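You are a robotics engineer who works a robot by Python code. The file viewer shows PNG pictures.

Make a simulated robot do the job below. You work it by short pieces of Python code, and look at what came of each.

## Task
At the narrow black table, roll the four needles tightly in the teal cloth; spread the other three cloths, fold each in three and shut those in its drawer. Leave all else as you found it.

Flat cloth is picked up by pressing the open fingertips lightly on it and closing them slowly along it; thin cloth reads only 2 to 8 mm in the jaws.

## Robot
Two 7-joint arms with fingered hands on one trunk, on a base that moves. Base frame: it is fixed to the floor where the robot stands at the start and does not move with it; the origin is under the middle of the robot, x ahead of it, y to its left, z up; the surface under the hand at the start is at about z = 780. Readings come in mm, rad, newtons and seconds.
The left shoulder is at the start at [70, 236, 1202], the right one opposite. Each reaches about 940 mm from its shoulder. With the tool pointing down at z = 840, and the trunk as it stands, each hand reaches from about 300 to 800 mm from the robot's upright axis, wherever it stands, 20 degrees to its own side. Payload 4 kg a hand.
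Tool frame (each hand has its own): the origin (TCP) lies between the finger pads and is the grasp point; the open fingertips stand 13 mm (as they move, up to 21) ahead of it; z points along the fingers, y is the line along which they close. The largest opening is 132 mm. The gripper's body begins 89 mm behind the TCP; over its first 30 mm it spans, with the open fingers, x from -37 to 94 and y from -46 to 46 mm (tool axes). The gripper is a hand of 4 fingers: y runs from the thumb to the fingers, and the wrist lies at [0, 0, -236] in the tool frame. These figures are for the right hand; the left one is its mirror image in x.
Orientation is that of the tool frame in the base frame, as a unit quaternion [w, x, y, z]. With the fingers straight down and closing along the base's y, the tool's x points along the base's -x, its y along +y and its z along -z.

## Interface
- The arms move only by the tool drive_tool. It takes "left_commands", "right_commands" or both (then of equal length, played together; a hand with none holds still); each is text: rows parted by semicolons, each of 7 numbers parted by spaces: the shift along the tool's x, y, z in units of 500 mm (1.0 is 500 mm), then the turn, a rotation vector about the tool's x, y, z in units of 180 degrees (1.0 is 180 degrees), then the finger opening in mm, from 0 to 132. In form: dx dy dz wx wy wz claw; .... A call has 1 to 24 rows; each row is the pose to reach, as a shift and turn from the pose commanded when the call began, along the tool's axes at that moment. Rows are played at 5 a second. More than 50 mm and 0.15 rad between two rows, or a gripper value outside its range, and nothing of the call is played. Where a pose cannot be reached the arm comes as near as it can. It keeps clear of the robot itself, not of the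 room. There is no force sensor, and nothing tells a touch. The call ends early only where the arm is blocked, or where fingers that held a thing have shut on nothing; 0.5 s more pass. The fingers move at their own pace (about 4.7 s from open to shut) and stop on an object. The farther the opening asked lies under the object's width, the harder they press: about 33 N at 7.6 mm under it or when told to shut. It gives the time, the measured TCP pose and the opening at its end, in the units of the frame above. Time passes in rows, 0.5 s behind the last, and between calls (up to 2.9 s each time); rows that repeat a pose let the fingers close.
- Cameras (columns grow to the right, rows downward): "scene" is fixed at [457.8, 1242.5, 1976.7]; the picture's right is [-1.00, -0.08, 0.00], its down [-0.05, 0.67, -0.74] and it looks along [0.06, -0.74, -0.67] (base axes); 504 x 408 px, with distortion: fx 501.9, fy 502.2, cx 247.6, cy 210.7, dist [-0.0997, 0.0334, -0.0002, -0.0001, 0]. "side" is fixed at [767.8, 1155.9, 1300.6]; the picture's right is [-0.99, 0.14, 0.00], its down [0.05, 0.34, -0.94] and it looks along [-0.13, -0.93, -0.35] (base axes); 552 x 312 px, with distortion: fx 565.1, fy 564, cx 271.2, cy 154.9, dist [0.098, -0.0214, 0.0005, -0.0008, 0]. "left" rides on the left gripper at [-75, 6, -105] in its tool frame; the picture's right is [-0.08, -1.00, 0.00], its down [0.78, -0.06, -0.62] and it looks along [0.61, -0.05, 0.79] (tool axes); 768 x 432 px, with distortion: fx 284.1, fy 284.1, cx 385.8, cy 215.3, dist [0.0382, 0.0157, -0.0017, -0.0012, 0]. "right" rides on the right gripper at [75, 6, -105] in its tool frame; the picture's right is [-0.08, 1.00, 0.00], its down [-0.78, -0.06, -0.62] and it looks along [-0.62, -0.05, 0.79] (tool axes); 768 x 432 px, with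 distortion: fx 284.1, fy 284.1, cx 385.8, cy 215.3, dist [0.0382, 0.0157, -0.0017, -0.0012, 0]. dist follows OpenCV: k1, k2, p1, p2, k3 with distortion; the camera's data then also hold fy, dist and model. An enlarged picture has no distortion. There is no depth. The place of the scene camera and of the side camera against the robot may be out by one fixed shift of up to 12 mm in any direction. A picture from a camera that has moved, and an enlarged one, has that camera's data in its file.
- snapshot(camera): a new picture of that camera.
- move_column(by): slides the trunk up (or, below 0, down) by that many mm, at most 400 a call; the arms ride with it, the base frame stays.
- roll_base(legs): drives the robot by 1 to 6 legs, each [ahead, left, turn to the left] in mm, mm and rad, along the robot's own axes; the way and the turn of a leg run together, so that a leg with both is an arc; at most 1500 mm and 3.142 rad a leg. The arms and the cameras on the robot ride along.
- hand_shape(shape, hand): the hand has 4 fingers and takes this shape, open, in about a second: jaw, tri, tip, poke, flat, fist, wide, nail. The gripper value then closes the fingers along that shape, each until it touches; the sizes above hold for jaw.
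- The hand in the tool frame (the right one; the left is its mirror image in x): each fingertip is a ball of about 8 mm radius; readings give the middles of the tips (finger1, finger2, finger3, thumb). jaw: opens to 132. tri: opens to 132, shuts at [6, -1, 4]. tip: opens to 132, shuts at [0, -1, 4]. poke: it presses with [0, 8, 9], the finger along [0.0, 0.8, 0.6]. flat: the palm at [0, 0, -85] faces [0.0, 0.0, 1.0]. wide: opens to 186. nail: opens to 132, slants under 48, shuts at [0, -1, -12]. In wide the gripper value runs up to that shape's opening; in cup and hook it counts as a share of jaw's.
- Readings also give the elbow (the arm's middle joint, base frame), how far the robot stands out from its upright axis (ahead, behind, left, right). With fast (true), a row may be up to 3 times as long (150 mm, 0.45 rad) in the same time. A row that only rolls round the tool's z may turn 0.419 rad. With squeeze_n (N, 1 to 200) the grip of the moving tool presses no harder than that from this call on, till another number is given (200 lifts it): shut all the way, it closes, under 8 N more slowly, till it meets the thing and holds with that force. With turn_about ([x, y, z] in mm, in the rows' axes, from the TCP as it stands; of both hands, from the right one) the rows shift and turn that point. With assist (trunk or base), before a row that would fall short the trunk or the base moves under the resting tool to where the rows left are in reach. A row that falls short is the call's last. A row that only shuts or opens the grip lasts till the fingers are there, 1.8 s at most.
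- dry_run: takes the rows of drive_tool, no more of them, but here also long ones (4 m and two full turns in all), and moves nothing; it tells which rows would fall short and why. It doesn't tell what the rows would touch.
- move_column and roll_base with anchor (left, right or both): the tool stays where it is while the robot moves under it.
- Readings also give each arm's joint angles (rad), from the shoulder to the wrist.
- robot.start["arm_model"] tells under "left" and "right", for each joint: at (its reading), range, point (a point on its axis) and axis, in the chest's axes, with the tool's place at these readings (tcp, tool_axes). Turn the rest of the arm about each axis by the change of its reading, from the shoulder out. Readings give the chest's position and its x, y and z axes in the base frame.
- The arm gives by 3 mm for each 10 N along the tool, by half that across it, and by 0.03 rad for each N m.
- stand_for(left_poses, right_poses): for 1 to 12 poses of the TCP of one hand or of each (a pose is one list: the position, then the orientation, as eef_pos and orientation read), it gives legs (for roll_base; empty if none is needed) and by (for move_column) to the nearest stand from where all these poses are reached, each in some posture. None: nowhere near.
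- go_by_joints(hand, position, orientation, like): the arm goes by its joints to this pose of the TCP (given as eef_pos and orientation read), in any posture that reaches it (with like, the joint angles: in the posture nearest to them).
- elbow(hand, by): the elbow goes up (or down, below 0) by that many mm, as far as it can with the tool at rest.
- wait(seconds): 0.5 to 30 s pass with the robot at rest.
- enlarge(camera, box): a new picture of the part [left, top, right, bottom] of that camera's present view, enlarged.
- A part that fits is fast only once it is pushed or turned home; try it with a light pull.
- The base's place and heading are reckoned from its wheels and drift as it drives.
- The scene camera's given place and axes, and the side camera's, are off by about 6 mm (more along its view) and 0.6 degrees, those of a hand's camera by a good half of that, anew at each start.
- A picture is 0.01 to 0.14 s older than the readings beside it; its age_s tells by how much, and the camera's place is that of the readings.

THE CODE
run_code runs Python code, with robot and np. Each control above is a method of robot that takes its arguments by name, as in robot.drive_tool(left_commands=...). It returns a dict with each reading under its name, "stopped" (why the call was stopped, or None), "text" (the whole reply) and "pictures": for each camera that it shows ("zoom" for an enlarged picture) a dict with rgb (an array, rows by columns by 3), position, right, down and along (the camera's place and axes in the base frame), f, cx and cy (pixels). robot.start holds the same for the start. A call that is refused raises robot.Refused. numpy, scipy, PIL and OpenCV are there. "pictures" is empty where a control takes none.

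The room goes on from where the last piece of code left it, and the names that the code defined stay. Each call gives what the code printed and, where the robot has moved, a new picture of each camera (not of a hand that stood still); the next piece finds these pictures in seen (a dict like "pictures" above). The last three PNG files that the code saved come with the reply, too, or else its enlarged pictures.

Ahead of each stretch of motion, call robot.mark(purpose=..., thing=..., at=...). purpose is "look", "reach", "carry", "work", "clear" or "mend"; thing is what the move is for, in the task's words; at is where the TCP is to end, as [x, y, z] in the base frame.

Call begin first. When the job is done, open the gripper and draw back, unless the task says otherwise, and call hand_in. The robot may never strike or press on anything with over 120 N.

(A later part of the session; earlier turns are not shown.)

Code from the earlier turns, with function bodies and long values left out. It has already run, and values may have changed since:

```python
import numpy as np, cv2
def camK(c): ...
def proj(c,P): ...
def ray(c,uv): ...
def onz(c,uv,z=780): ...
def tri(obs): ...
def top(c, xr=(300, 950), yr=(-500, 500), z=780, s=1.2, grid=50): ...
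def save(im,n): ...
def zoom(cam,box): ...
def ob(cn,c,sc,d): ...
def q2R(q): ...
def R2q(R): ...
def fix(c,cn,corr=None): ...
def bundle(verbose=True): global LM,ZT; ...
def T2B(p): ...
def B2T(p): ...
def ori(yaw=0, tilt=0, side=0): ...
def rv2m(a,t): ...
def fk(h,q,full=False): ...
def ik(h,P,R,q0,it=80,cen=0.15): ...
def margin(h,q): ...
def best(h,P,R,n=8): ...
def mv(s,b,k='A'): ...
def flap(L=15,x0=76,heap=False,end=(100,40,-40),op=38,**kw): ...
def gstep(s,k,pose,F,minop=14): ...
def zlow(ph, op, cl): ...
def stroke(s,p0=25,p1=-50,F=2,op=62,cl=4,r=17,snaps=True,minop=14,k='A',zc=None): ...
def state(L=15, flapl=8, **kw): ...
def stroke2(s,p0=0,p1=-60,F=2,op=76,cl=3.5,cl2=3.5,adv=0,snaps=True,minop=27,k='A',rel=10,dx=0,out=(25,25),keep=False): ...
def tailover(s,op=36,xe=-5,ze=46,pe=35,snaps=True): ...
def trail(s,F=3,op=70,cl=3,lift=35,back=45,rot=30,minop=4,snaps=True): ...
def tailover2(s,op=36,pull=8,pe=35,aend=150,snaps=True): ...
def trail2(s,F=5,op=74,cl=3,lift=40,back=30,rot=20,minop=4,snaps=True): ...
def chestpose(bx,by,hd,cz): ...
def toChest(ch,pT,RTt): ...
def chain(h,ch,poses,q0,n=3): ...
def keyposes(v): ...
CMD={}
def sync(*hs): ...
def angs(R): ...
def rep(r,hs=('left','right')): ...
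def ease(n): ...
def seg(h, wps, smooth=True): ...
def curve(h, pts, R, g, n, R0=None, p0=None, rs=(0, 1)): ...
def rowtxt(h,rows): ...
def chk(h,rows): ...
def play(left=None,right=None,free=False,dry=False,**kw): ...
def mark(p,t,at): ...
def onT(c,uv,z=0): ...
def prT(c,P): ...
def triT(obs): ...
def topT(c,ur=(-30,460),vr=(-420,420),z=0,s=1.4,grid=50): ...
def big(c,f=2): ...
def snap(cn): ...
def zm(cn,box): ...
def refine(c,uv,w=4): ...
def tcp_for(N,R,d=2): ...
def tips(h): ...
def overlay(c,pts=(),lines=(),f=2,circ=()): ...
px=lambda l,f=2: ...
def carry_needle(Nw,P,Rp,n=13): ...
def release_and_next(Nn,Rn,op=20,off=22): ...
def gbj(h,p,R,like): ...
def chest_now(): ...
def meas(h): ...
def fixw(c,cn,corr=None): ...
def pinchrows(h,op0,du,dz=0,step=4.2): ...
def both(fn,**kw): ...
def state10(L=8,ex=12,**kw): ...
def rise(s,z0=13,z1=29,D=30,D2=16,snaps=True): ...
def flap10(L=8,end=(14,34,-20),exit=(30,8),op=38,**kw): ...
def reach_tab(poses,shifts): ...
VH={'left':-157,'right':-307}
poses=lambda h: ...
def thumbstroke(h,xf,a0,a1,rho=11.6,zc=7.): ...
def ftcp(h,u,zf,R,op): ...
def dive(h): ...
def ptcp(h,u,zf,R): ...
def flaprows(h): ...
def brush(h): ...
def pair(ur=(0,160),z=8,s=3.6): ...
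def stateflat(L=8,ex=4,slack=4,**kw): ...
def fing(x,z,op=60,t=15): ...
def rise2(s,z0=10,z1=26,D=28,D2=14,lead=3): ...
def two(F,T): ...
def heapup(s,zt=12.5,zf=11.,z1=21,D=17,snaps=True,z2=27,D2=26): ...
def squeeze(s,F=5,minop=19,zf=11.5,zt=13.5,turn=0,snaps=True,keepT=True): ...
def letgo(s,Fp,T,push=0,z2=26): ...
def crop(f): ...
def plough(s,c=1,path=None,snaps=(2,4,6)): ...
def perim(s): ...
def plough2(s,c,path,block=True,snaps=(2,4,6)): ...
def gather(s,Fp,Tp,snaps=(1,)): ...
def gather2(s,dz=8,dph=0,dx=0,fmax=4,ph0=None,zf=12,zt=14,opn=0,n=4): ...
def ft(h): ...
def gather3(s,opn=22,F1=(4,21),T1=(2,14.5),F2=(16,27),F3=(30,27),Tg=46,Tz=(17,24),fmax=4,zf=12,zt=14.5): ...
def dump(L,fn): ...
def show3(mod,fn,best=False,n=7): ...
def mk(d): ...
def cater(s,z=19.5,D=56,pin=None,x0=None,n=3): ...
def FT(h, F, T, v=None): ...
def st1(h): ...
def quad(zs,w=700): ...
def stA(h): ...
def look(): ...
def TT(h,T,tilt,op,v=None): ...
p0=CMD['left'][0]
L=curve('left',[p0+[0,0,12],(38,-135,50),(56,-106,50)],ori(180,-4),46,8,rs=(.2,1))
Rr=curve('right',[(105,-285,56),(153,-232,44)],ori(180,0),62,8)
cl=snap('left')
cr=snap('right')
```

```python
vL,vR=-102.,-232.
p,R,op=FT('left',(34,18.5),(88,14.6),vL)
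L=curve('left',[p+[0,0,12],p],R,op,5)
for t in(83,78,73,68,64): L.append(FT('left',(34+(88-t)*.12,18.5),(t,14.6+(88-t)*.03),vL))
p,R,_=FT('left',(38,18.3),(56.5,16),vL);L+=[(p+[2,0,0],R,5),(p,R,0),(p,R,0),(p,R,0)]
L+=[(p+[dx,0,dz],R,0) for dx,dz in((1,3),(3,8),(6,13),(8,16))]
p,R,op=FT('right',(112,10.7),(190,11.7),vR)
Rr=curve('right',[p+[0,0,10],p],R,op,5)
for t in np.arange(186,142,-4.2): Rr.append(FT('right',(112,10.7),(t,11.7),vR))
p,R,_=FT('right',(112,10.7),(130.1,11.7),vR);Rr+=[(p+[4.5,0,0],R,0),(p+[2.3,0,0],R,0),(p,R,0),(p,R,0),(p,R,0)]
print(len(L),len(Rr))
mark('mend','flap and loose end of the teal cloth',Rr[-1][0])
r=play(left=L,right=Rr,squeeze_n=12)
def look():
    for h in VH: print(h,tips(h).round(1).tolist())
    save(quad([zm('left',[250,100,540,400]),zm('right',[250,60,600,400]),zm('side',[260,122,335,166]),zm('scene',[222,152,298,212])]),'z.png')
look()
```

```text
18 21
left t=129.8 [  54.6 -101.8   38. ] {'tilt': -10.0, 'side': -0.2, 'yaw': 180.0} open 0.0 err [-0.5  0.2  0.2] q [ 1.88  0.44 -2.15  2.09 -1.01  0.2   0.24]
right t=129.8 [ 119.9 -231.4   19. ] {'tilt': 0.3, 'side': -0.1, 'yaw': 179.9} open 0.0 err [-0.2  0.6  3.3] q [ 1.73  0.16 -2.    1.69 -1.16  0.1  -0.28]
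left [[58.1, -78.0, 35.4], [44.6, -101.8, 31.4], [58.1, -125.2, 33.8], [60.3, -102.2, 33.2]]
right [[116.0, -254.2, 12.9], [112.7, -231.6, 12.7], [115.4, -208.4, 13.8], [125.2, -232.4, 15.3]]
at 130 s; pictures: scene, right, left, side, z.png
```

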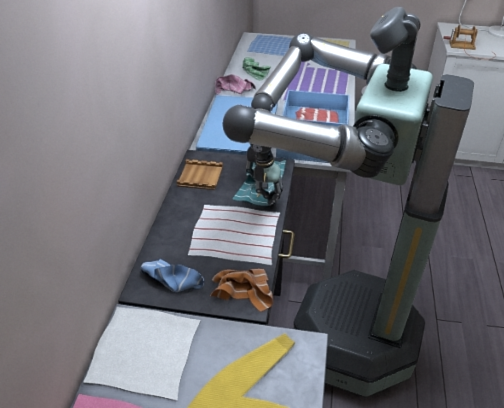

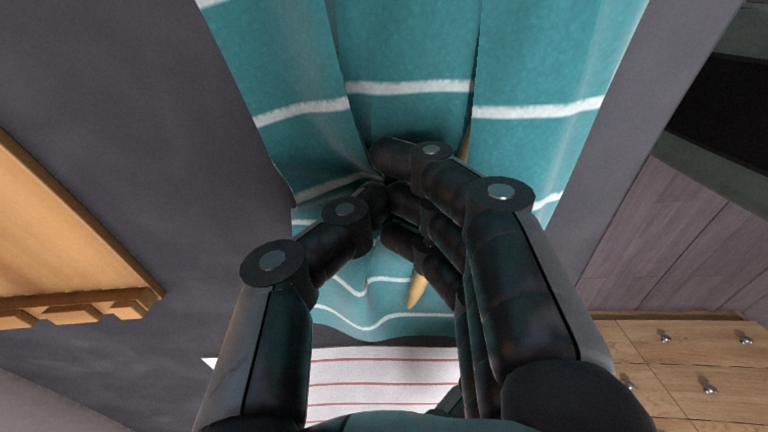

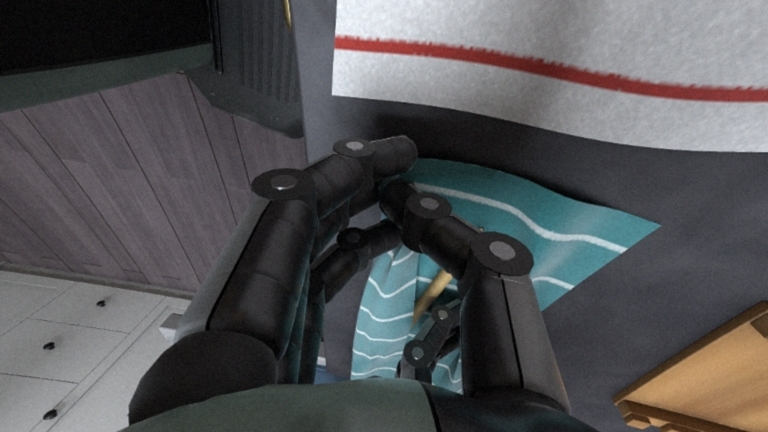

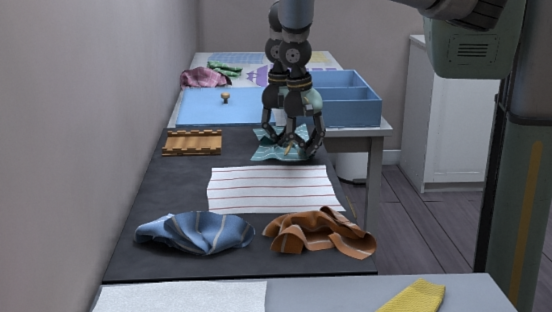

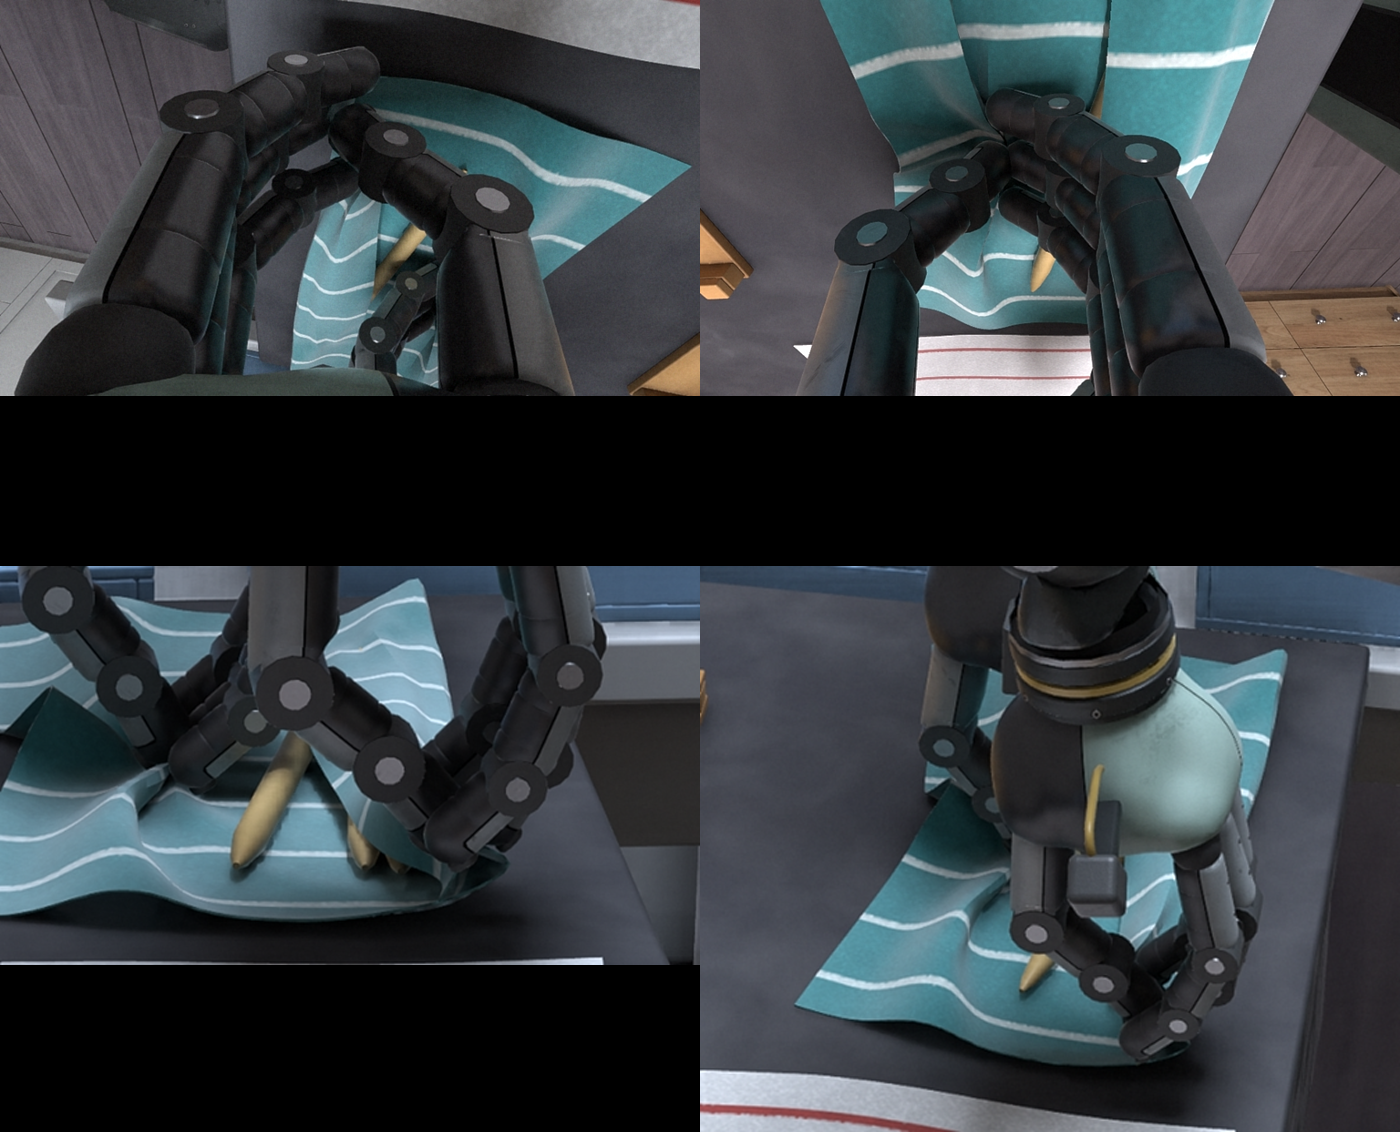

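```python
save(quad([zm('right',[330,130,440,240]),zm('side',[266,132,300,158]),zm('left',[380,270,480,380]),zm('side',[296,136,326,162])]),'z.png')
```

```text
at 130 s; pictures: z.png
```

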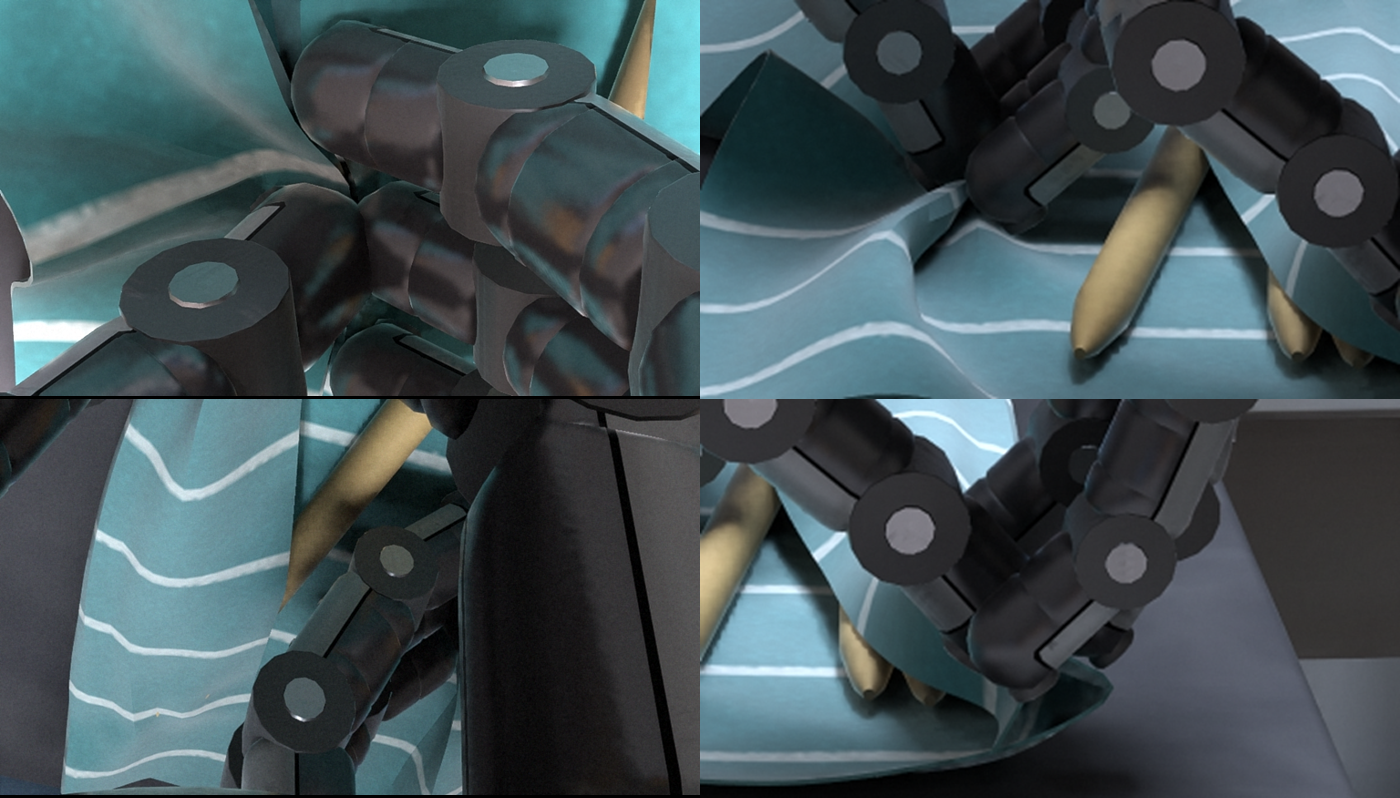

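```python
p,R=CMD['right']
Rr=[(p+[dx,0,dz],R,0) for dx,dz in((0,5),(0,10),(-1,16),(-3,22),(-5,27))]
mark('mend','loose end of the teal cloth',Rr[-1][0])
r=play(right=Rr)
look()
```

```text
right t=131.4 [ 115.1 -232.3   43.2] {'tilt': 0.2, 'side': -0.1, 'yaw': 179.9} open 0.0 err [ 0.1 -0.3  0.5] q [ 1.77  0.18 -1.96  1.74 -1.19  0.12 -0.26]
left [[58.3, -78.1, 35.2], [44.8, -101.9, 31.2], [58.3, -125.3, 33.6], [60.5, -102.3, 33.0]]
right [[112.2, -255.3, 38.4], [106.8, -231.8, 36.3], [111.9, -209.4, 38.9], [121.9, -231.5, 38.9]]
at 132 s; pictures: scene, right, side, z.png
```

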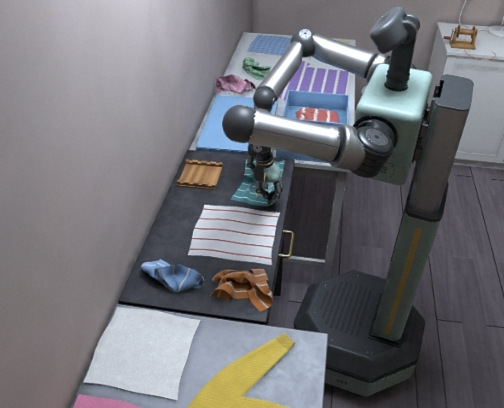

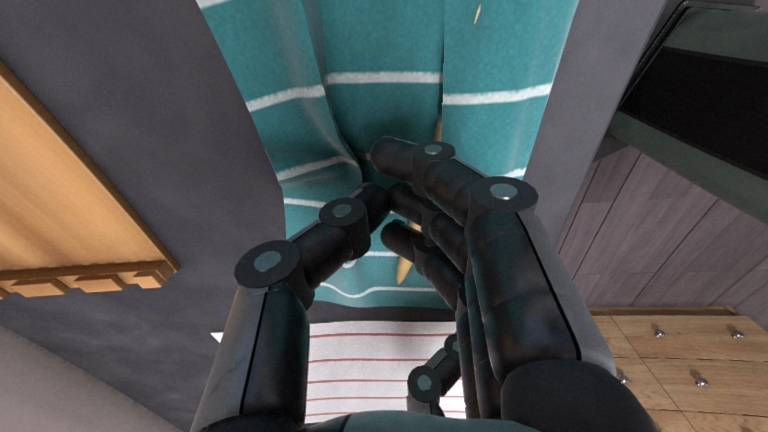

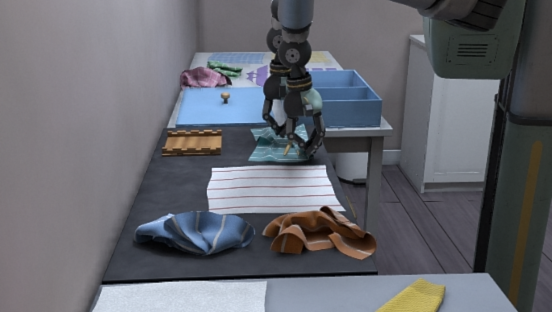

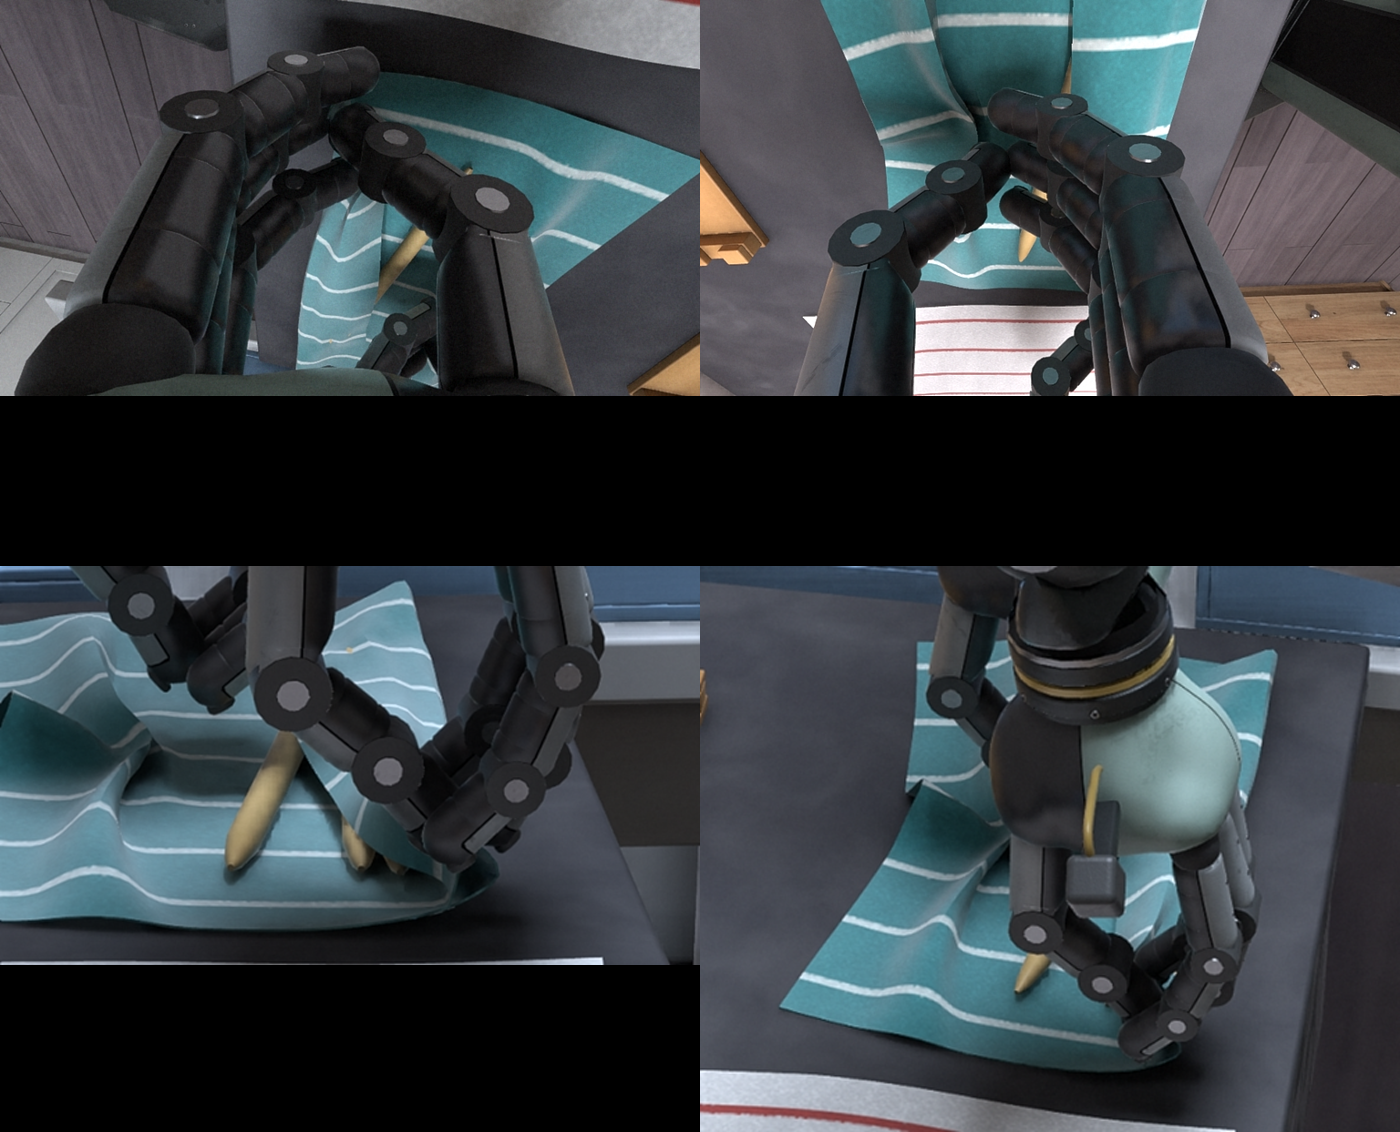

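```python
a=zm('side',[246,124,296,166]);b=zm('scene',[226,160,272,208]);c=zm('right',[190,0,420,330]);d=snap('left')
save(np.hstack([big(a,1.4)[:441],np.zeros((441,10,3),np.uint8)]) if False else big(a,2),'a.png');save(big(b,2),'b.png');save(big(c,2),'c.png')
print(a['rgb'].shape,b['rgb'].shape,c['rgb'].shape)
```

```text
(315, 552, 3) (408, 504, 3) (435, 768, 3)
at 134 s; pictures: a.png, b.png, c.png
```

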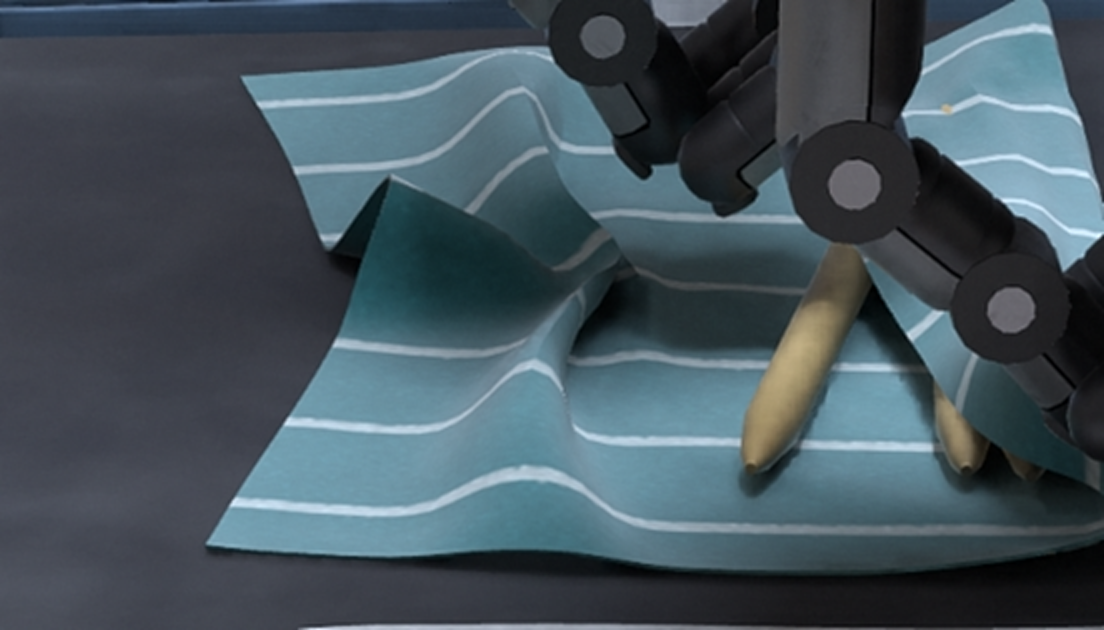

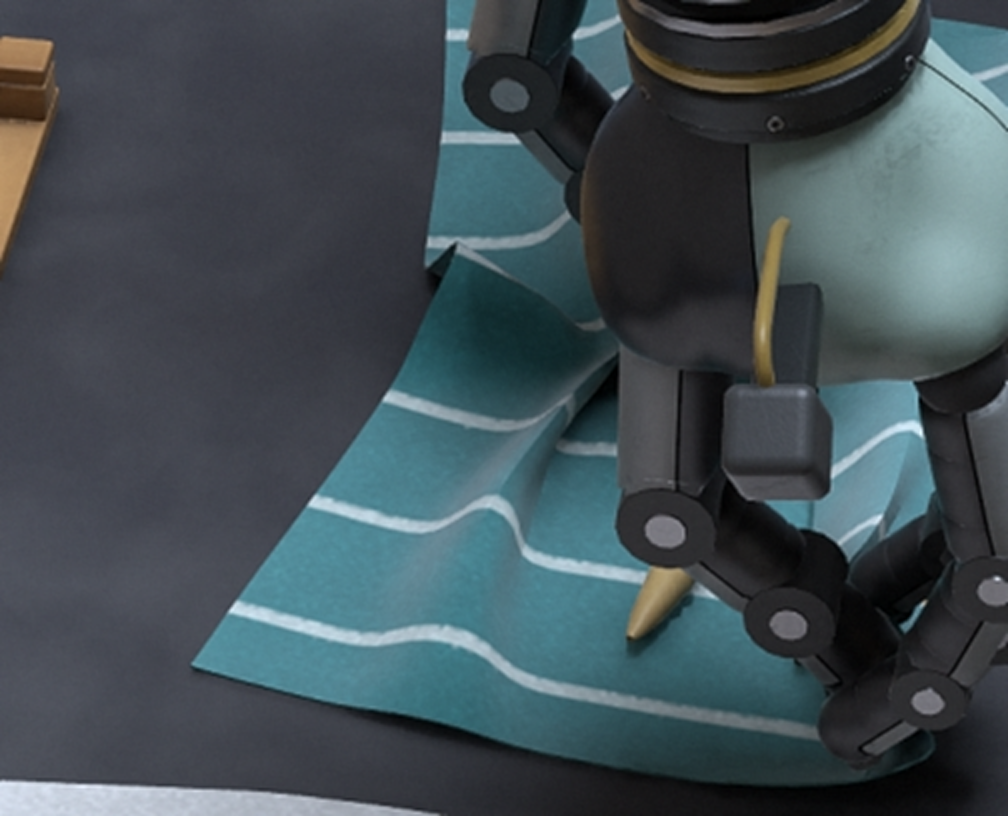

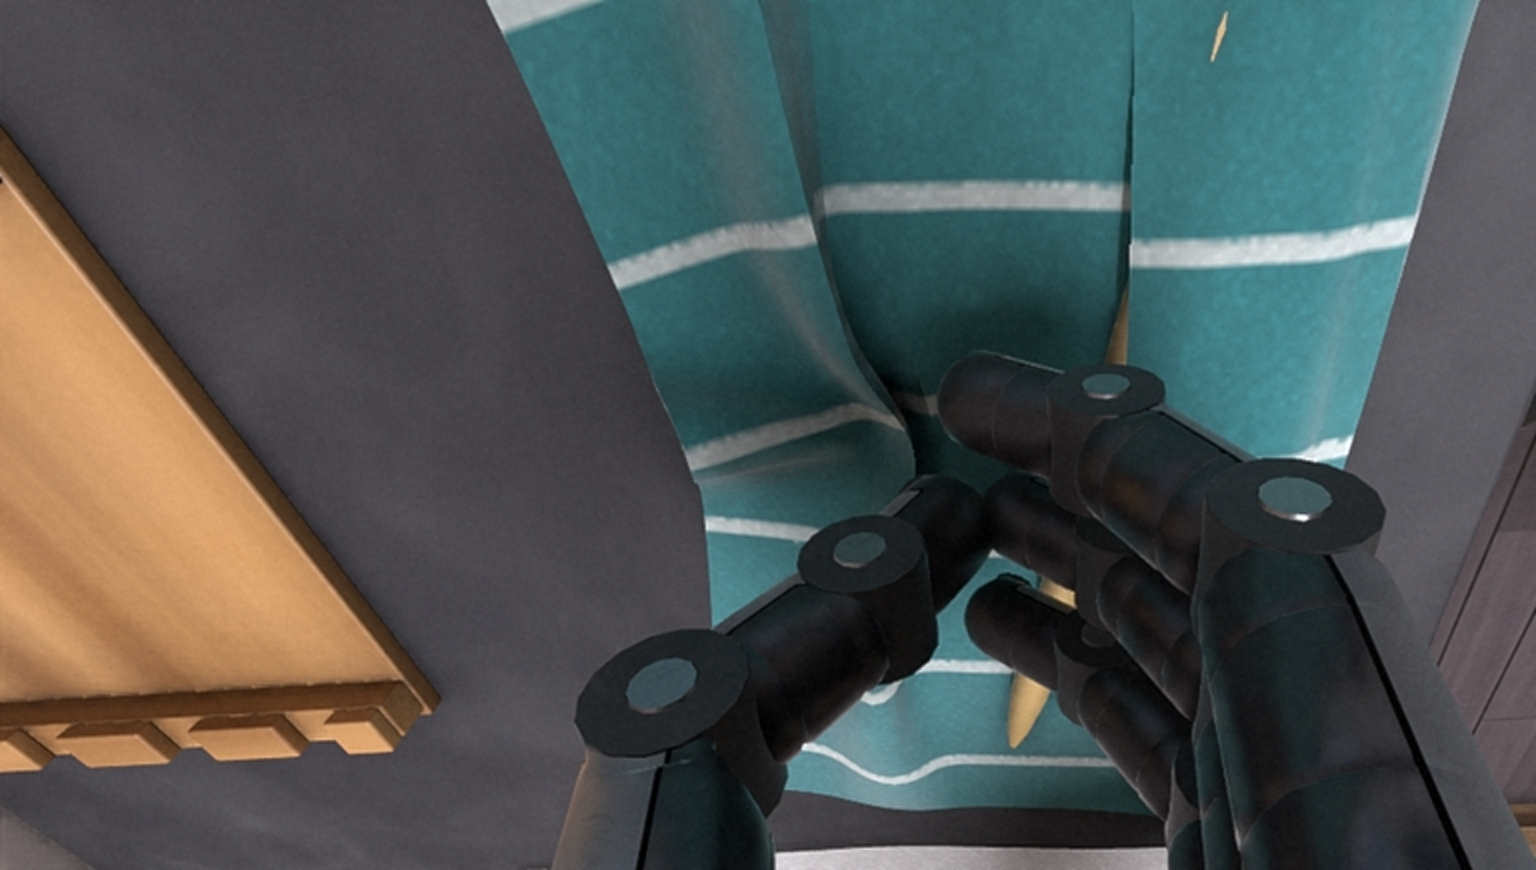

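```python
for n,pa,pb in(('apex',(391,178),(458,243)),('rfoot',(325,240),(428,243)),('lfoot',(335,343),(385,396)),('crest-150',(533,366),(490,502)),('crest-110',(525,472),(430,632)),('corner',(207,545),(192,665)),('d4tip',(752,468),(632,637)),('hoodbase',(555,270),(582,327))):
    print(n,triT([(a,np.array(pa)/2),(b,np.array(pb)/2)]))
print(onT(a,np.array([965,470])/2,6),onT(a,np.array([1030,475])/2,6))
```

```text
apex (array([ 169.1, -241.7,   21.8]), [0.2, 0.2])
rfoot (array([ 180.3, -266.1,    1.9]), [0.2, 0.2])
lfoot (array([ 180.2, -209.7,    2.1]), [0.0, 0.0])
crest-150 (array([ 148.2, -161.7,   14.6]), [0.3, 0.3])
crest-110 (array([ 153. , -118.9,   12. ]), [1.5, 1.5])
corner (array([ 204.7, -112.5,    2. ]), [0.1, 0.1])
d4tip (array([ 112.8, -132.2,    6.1]), [0.0, 0.0])
hoodbase (array([ 140.1, -236.5,    5.7]), [0.3, 0.3])
[[  77.229 -129.579    6.   ]] [[  66.613 -126.581    6.   ]]
at 134 s; pictures: none, as the robot has not moved
```

```python
vR=-241.
p,R,op=FT('right',(140,18),(197,13.8),vR)
Rr=curve('right',[(140,-237,50),p+[0,0,24],p],R,op,8)
for t in(192,187,182,177,172,167.5): Rr.append(FT('right',(140+(197-t)*.06,18),(t,13.6),vR))
p,R,_=FT('right',(142.5,18),(160,13.4),vR);Rr+=[(p+[2,0,0],R,4),(p,R,0),(p,R,0),(p,R,0)]
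Rr+=[(p+[dx,0,dz],R,0) for dx,dz in((-1,4),(-4,11),(-8,19))]
mark('reach','loose end of the teal cloth',p)
r=play(right=Rr)
look()
```

```text
right t=139.1 [ 144.2 -240.5   39.9] {'tilt': -17.8, 'side': -0.0, 'yaw': -179.9} open 0.0 err [0.5 0.5 0.6] q [ 1.76 -0.06 -2.15  1.22 -1.25  0.64 -0.58]
left [[58.5, -77.9, 35.1], [45.0, -101.7, 31.2], [58.4, -125.1, 33.7], [60.7, -102.1, 33.0]]
right [[149.1, -262.8, 35.6], [132.2, -239.9, 35.2], [149.3, -217.9, 35.9], [147.8, -241.2, 34.6]]
at 139 s; pictures: scene, right, side, z.png
```

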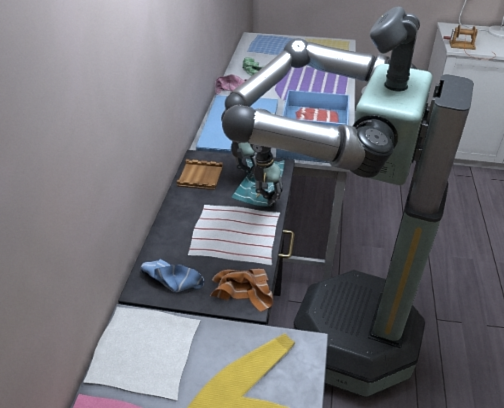

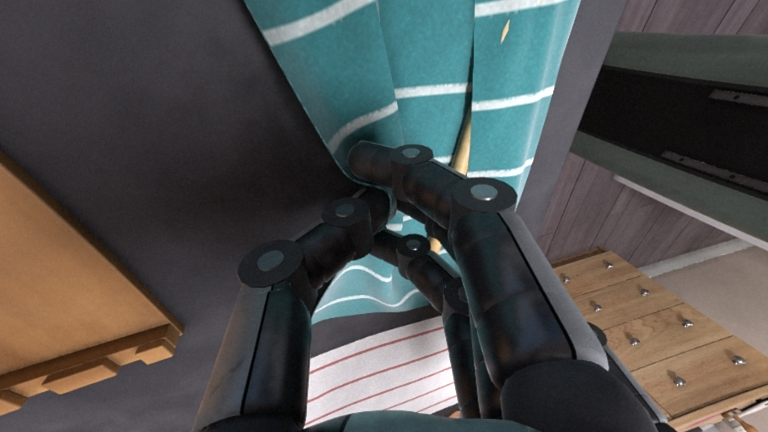

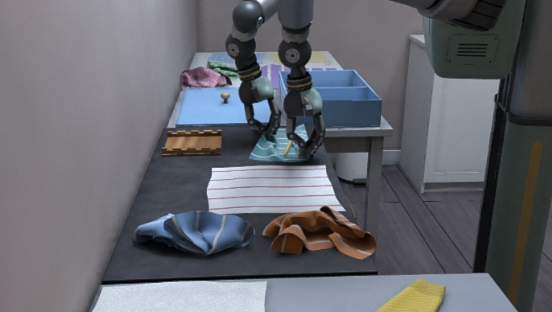

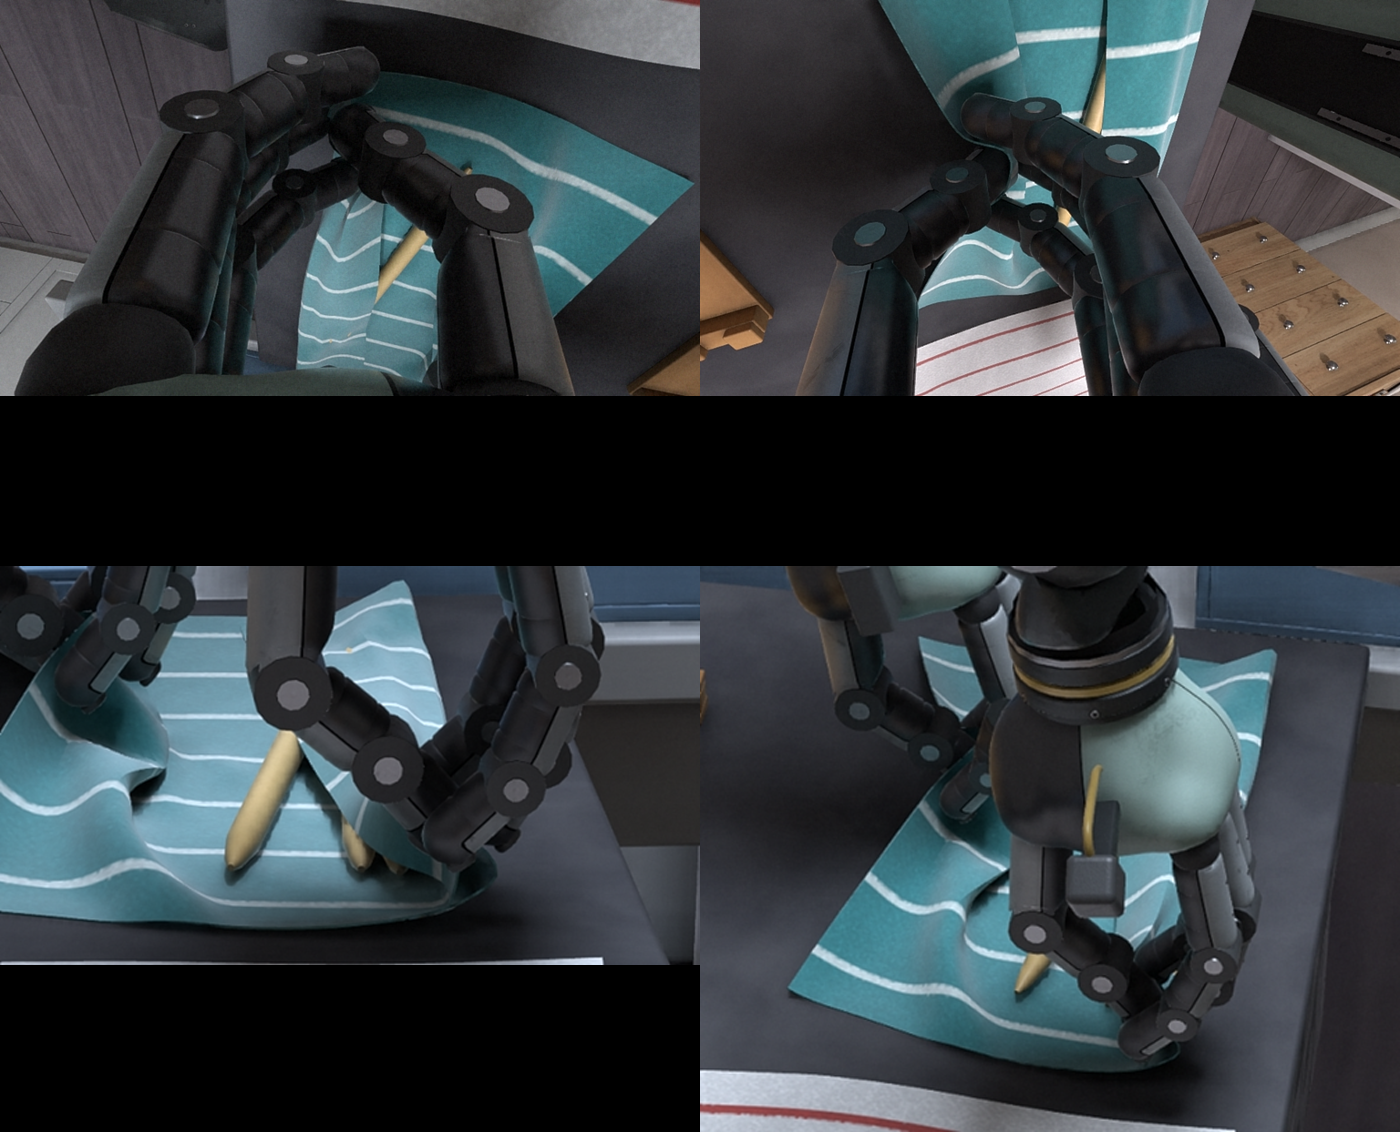

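```python
Rr=curve('right',[(146,-239,70),(138,-237,92),(127,-236,105)],ori(180,-10),0,9)
mark('mend','loose end of the teal cloth',Rr[-1][0])
r=play(right=Rr)
def look(bs=[255,105,335,168],bc=[222,145,298,212],bl=[250,100,600,400],br=[250,60,600,400]):
    for h in VH: print(h,tips(h).round(1).tolist())
    save(quad([zm('left',bl),zm('right',br),zm('side',bs),zm('scene',bc)]),'z.png')
look()
```

```text
right t=141.1 [ 127.2 -236.2  105.7] {'tilt': -10.4, 'side': 0.0, 'yaw': -179.8} open 0.0 err [ 0.2 -0.2  0.7] q [ 1.89  0.09 -1.99  1.53 -1.27  0.5  -0.41]
left [[58.2, -78.0, 35.2], [44.7, -101.8, 31.2], [58.2, -125.2, 33.6], [60.4, -102.2, 33.0]]
right [[132.6, -258.5, 102.1], [115.9, -235.6, 99.4], [132.7, -213.6, 102.5], [131.4, -236.9, 100.9]]
at 142 s; pictures: scene, right, side, z.png
```

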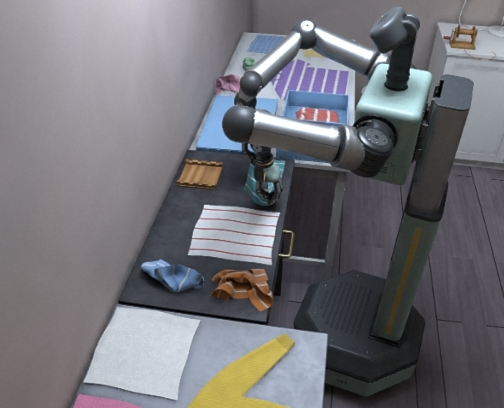

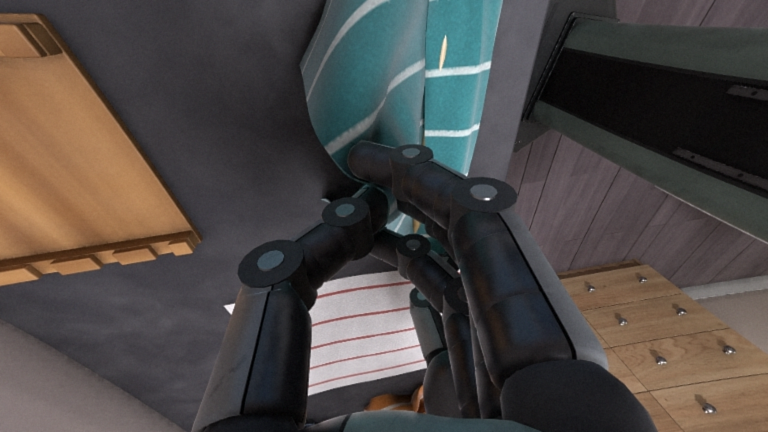

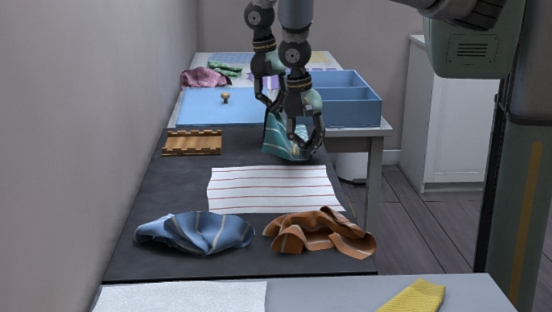

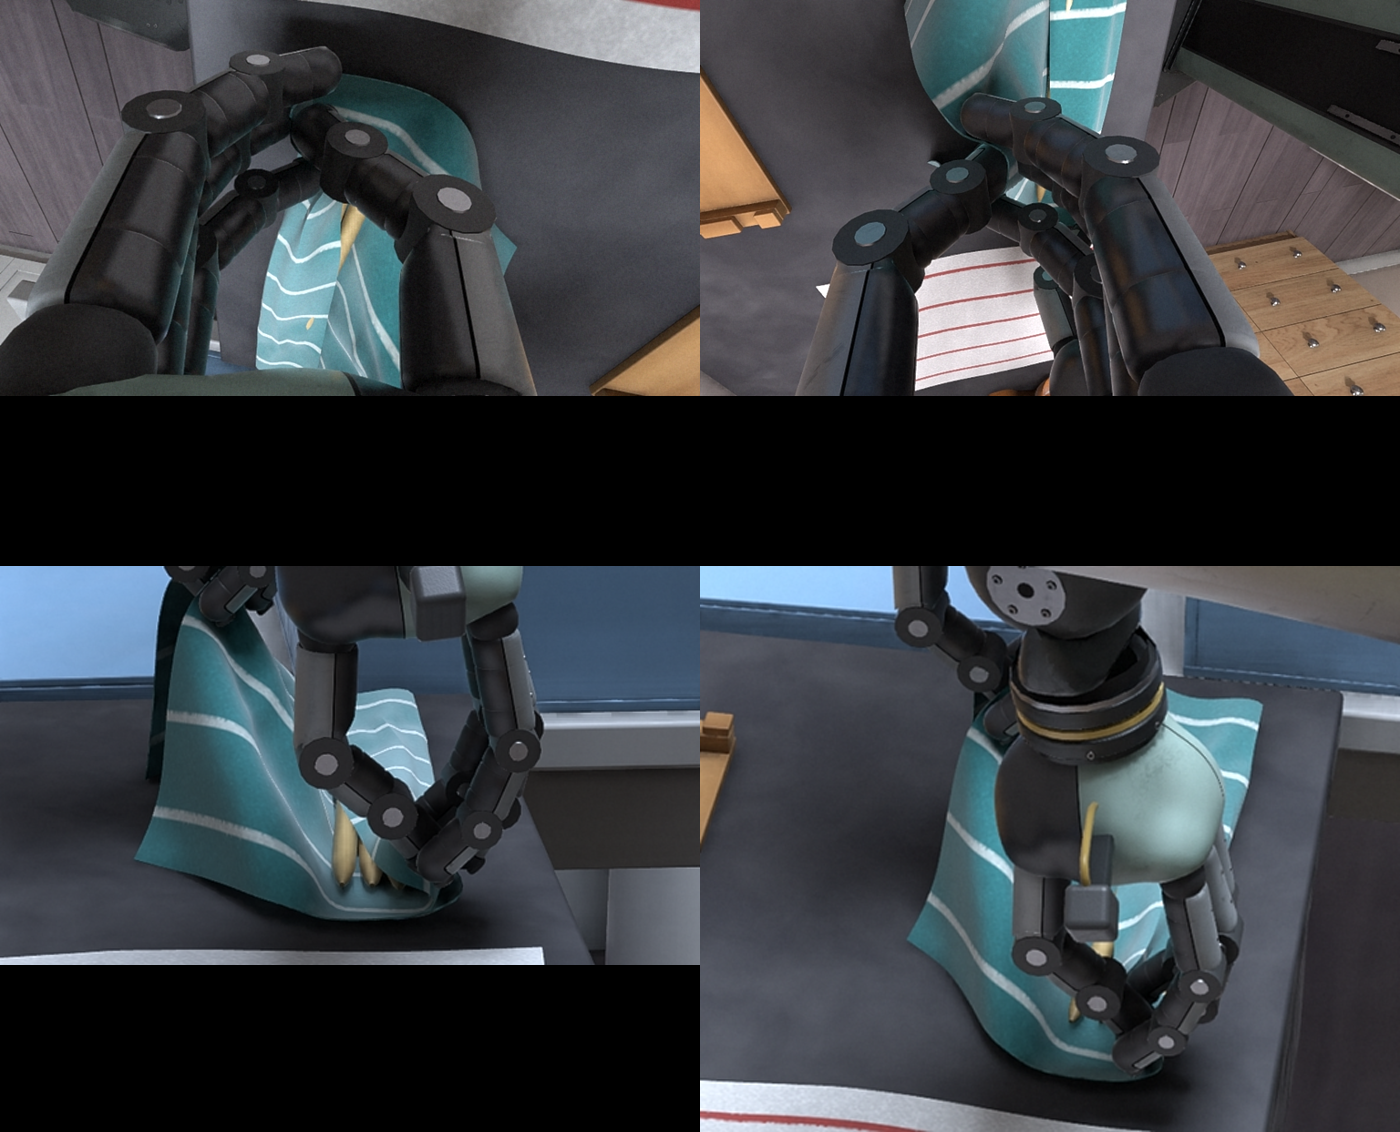

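```python
a=zm('side',[285,128,325,163]);b=zm('left',[360,220,460,380]);c=zm('right',[380,0,520,300]);
save(big(a,2),'a.png');save(quad([b,c]),'b.png')
cl=snap('left');cr=snap('right')
save(np.hstack([topT(cl,(0,160),(-300,-60),8,3.2,10),topT(cr,(0,160),(-390,-150),8,3.2,10)]),'pair.png')
```

```text
at 142 s; pictures: a.png, b.png, pair.png
```

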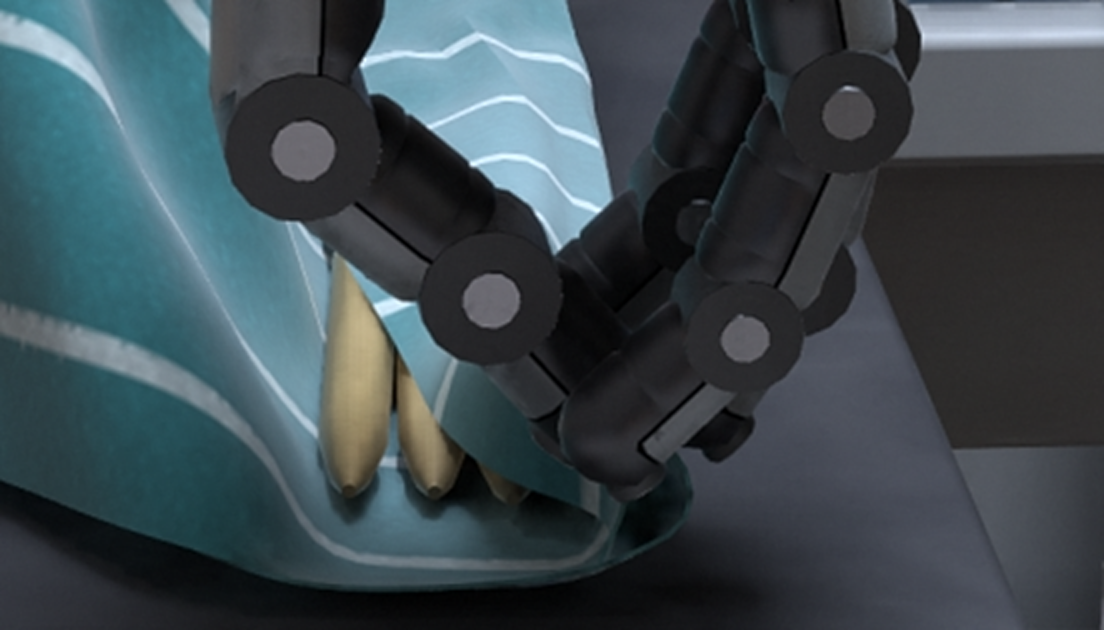

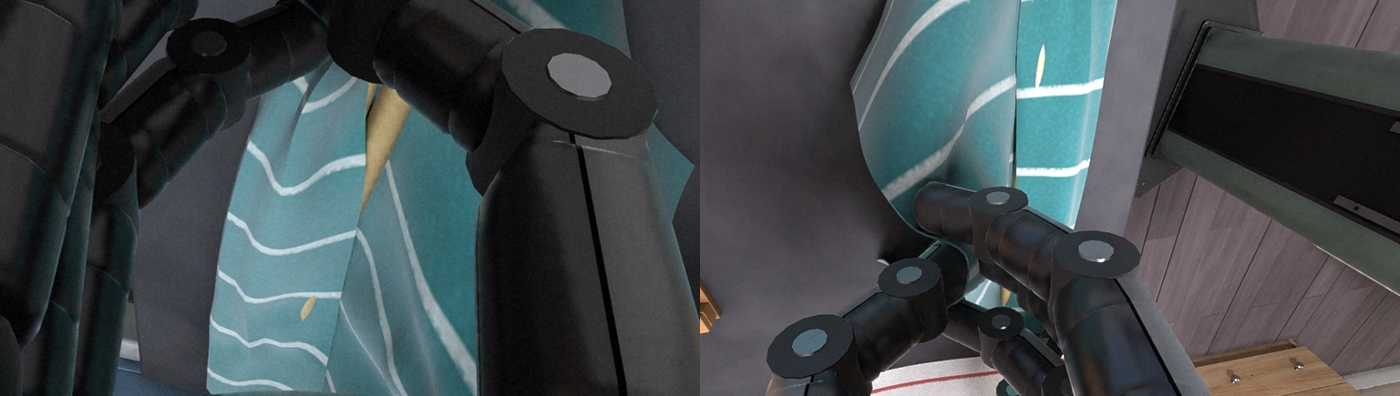

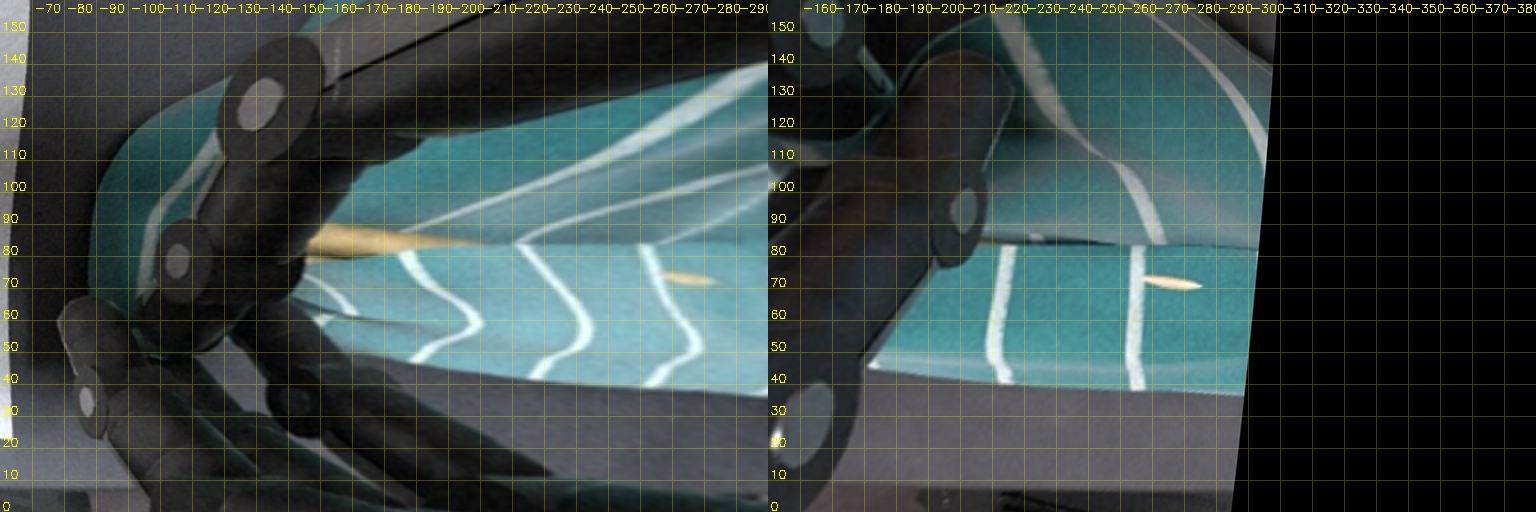

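```python
R=ori(180,-8)
L=curve('left',[(66,-103,34),(77,-104,22)],R,0,5)
for o in(6,12,18,24): L.append((np.array([77+o*.45,-104,21.5]),R,o))
L+=[(np.array([88,-103,28]),R,28),(np.array([86,-100,42]),R,28),(np.array([80,-96,56]),ori(180,-5),28)]
mark('mend','flap of the teal cloth',L[4][0])
r=play(left=L,free=True)
look()
cl=snap('left');cr=snap('right')
save(np.hstack([topT(cl,(0,160),(-300,-60),8,3.2,10),topT(cr,(0,160),(-390,-150),8,3.2,10)]),'pair.png')
```

```text
left t=144.5 [ 80.6 -95.5  55.4] {'tilt': -4.9, 'side': -0.6, 'yaw': 179.8} open 28.1 err [ 0.6  0.5 -0.6] q [ 1.93  0.47 -2.14  2.11 -1.04  0.16  0.23]
left [[58.7, -72.6, 52.6], [57.8, -95.7, 53.4], [58.7, -119.3, 52.3], [102.1, -96.4, 49.7]]
right [[132.6, -258.3, 102.1], [115.8, -235.5, 99.4], [132.6, -213.4, 102.5], [131.3, -236.7, 100.9]]
at 145 s; pictures: scene, left, side, z.png, pair.png
```

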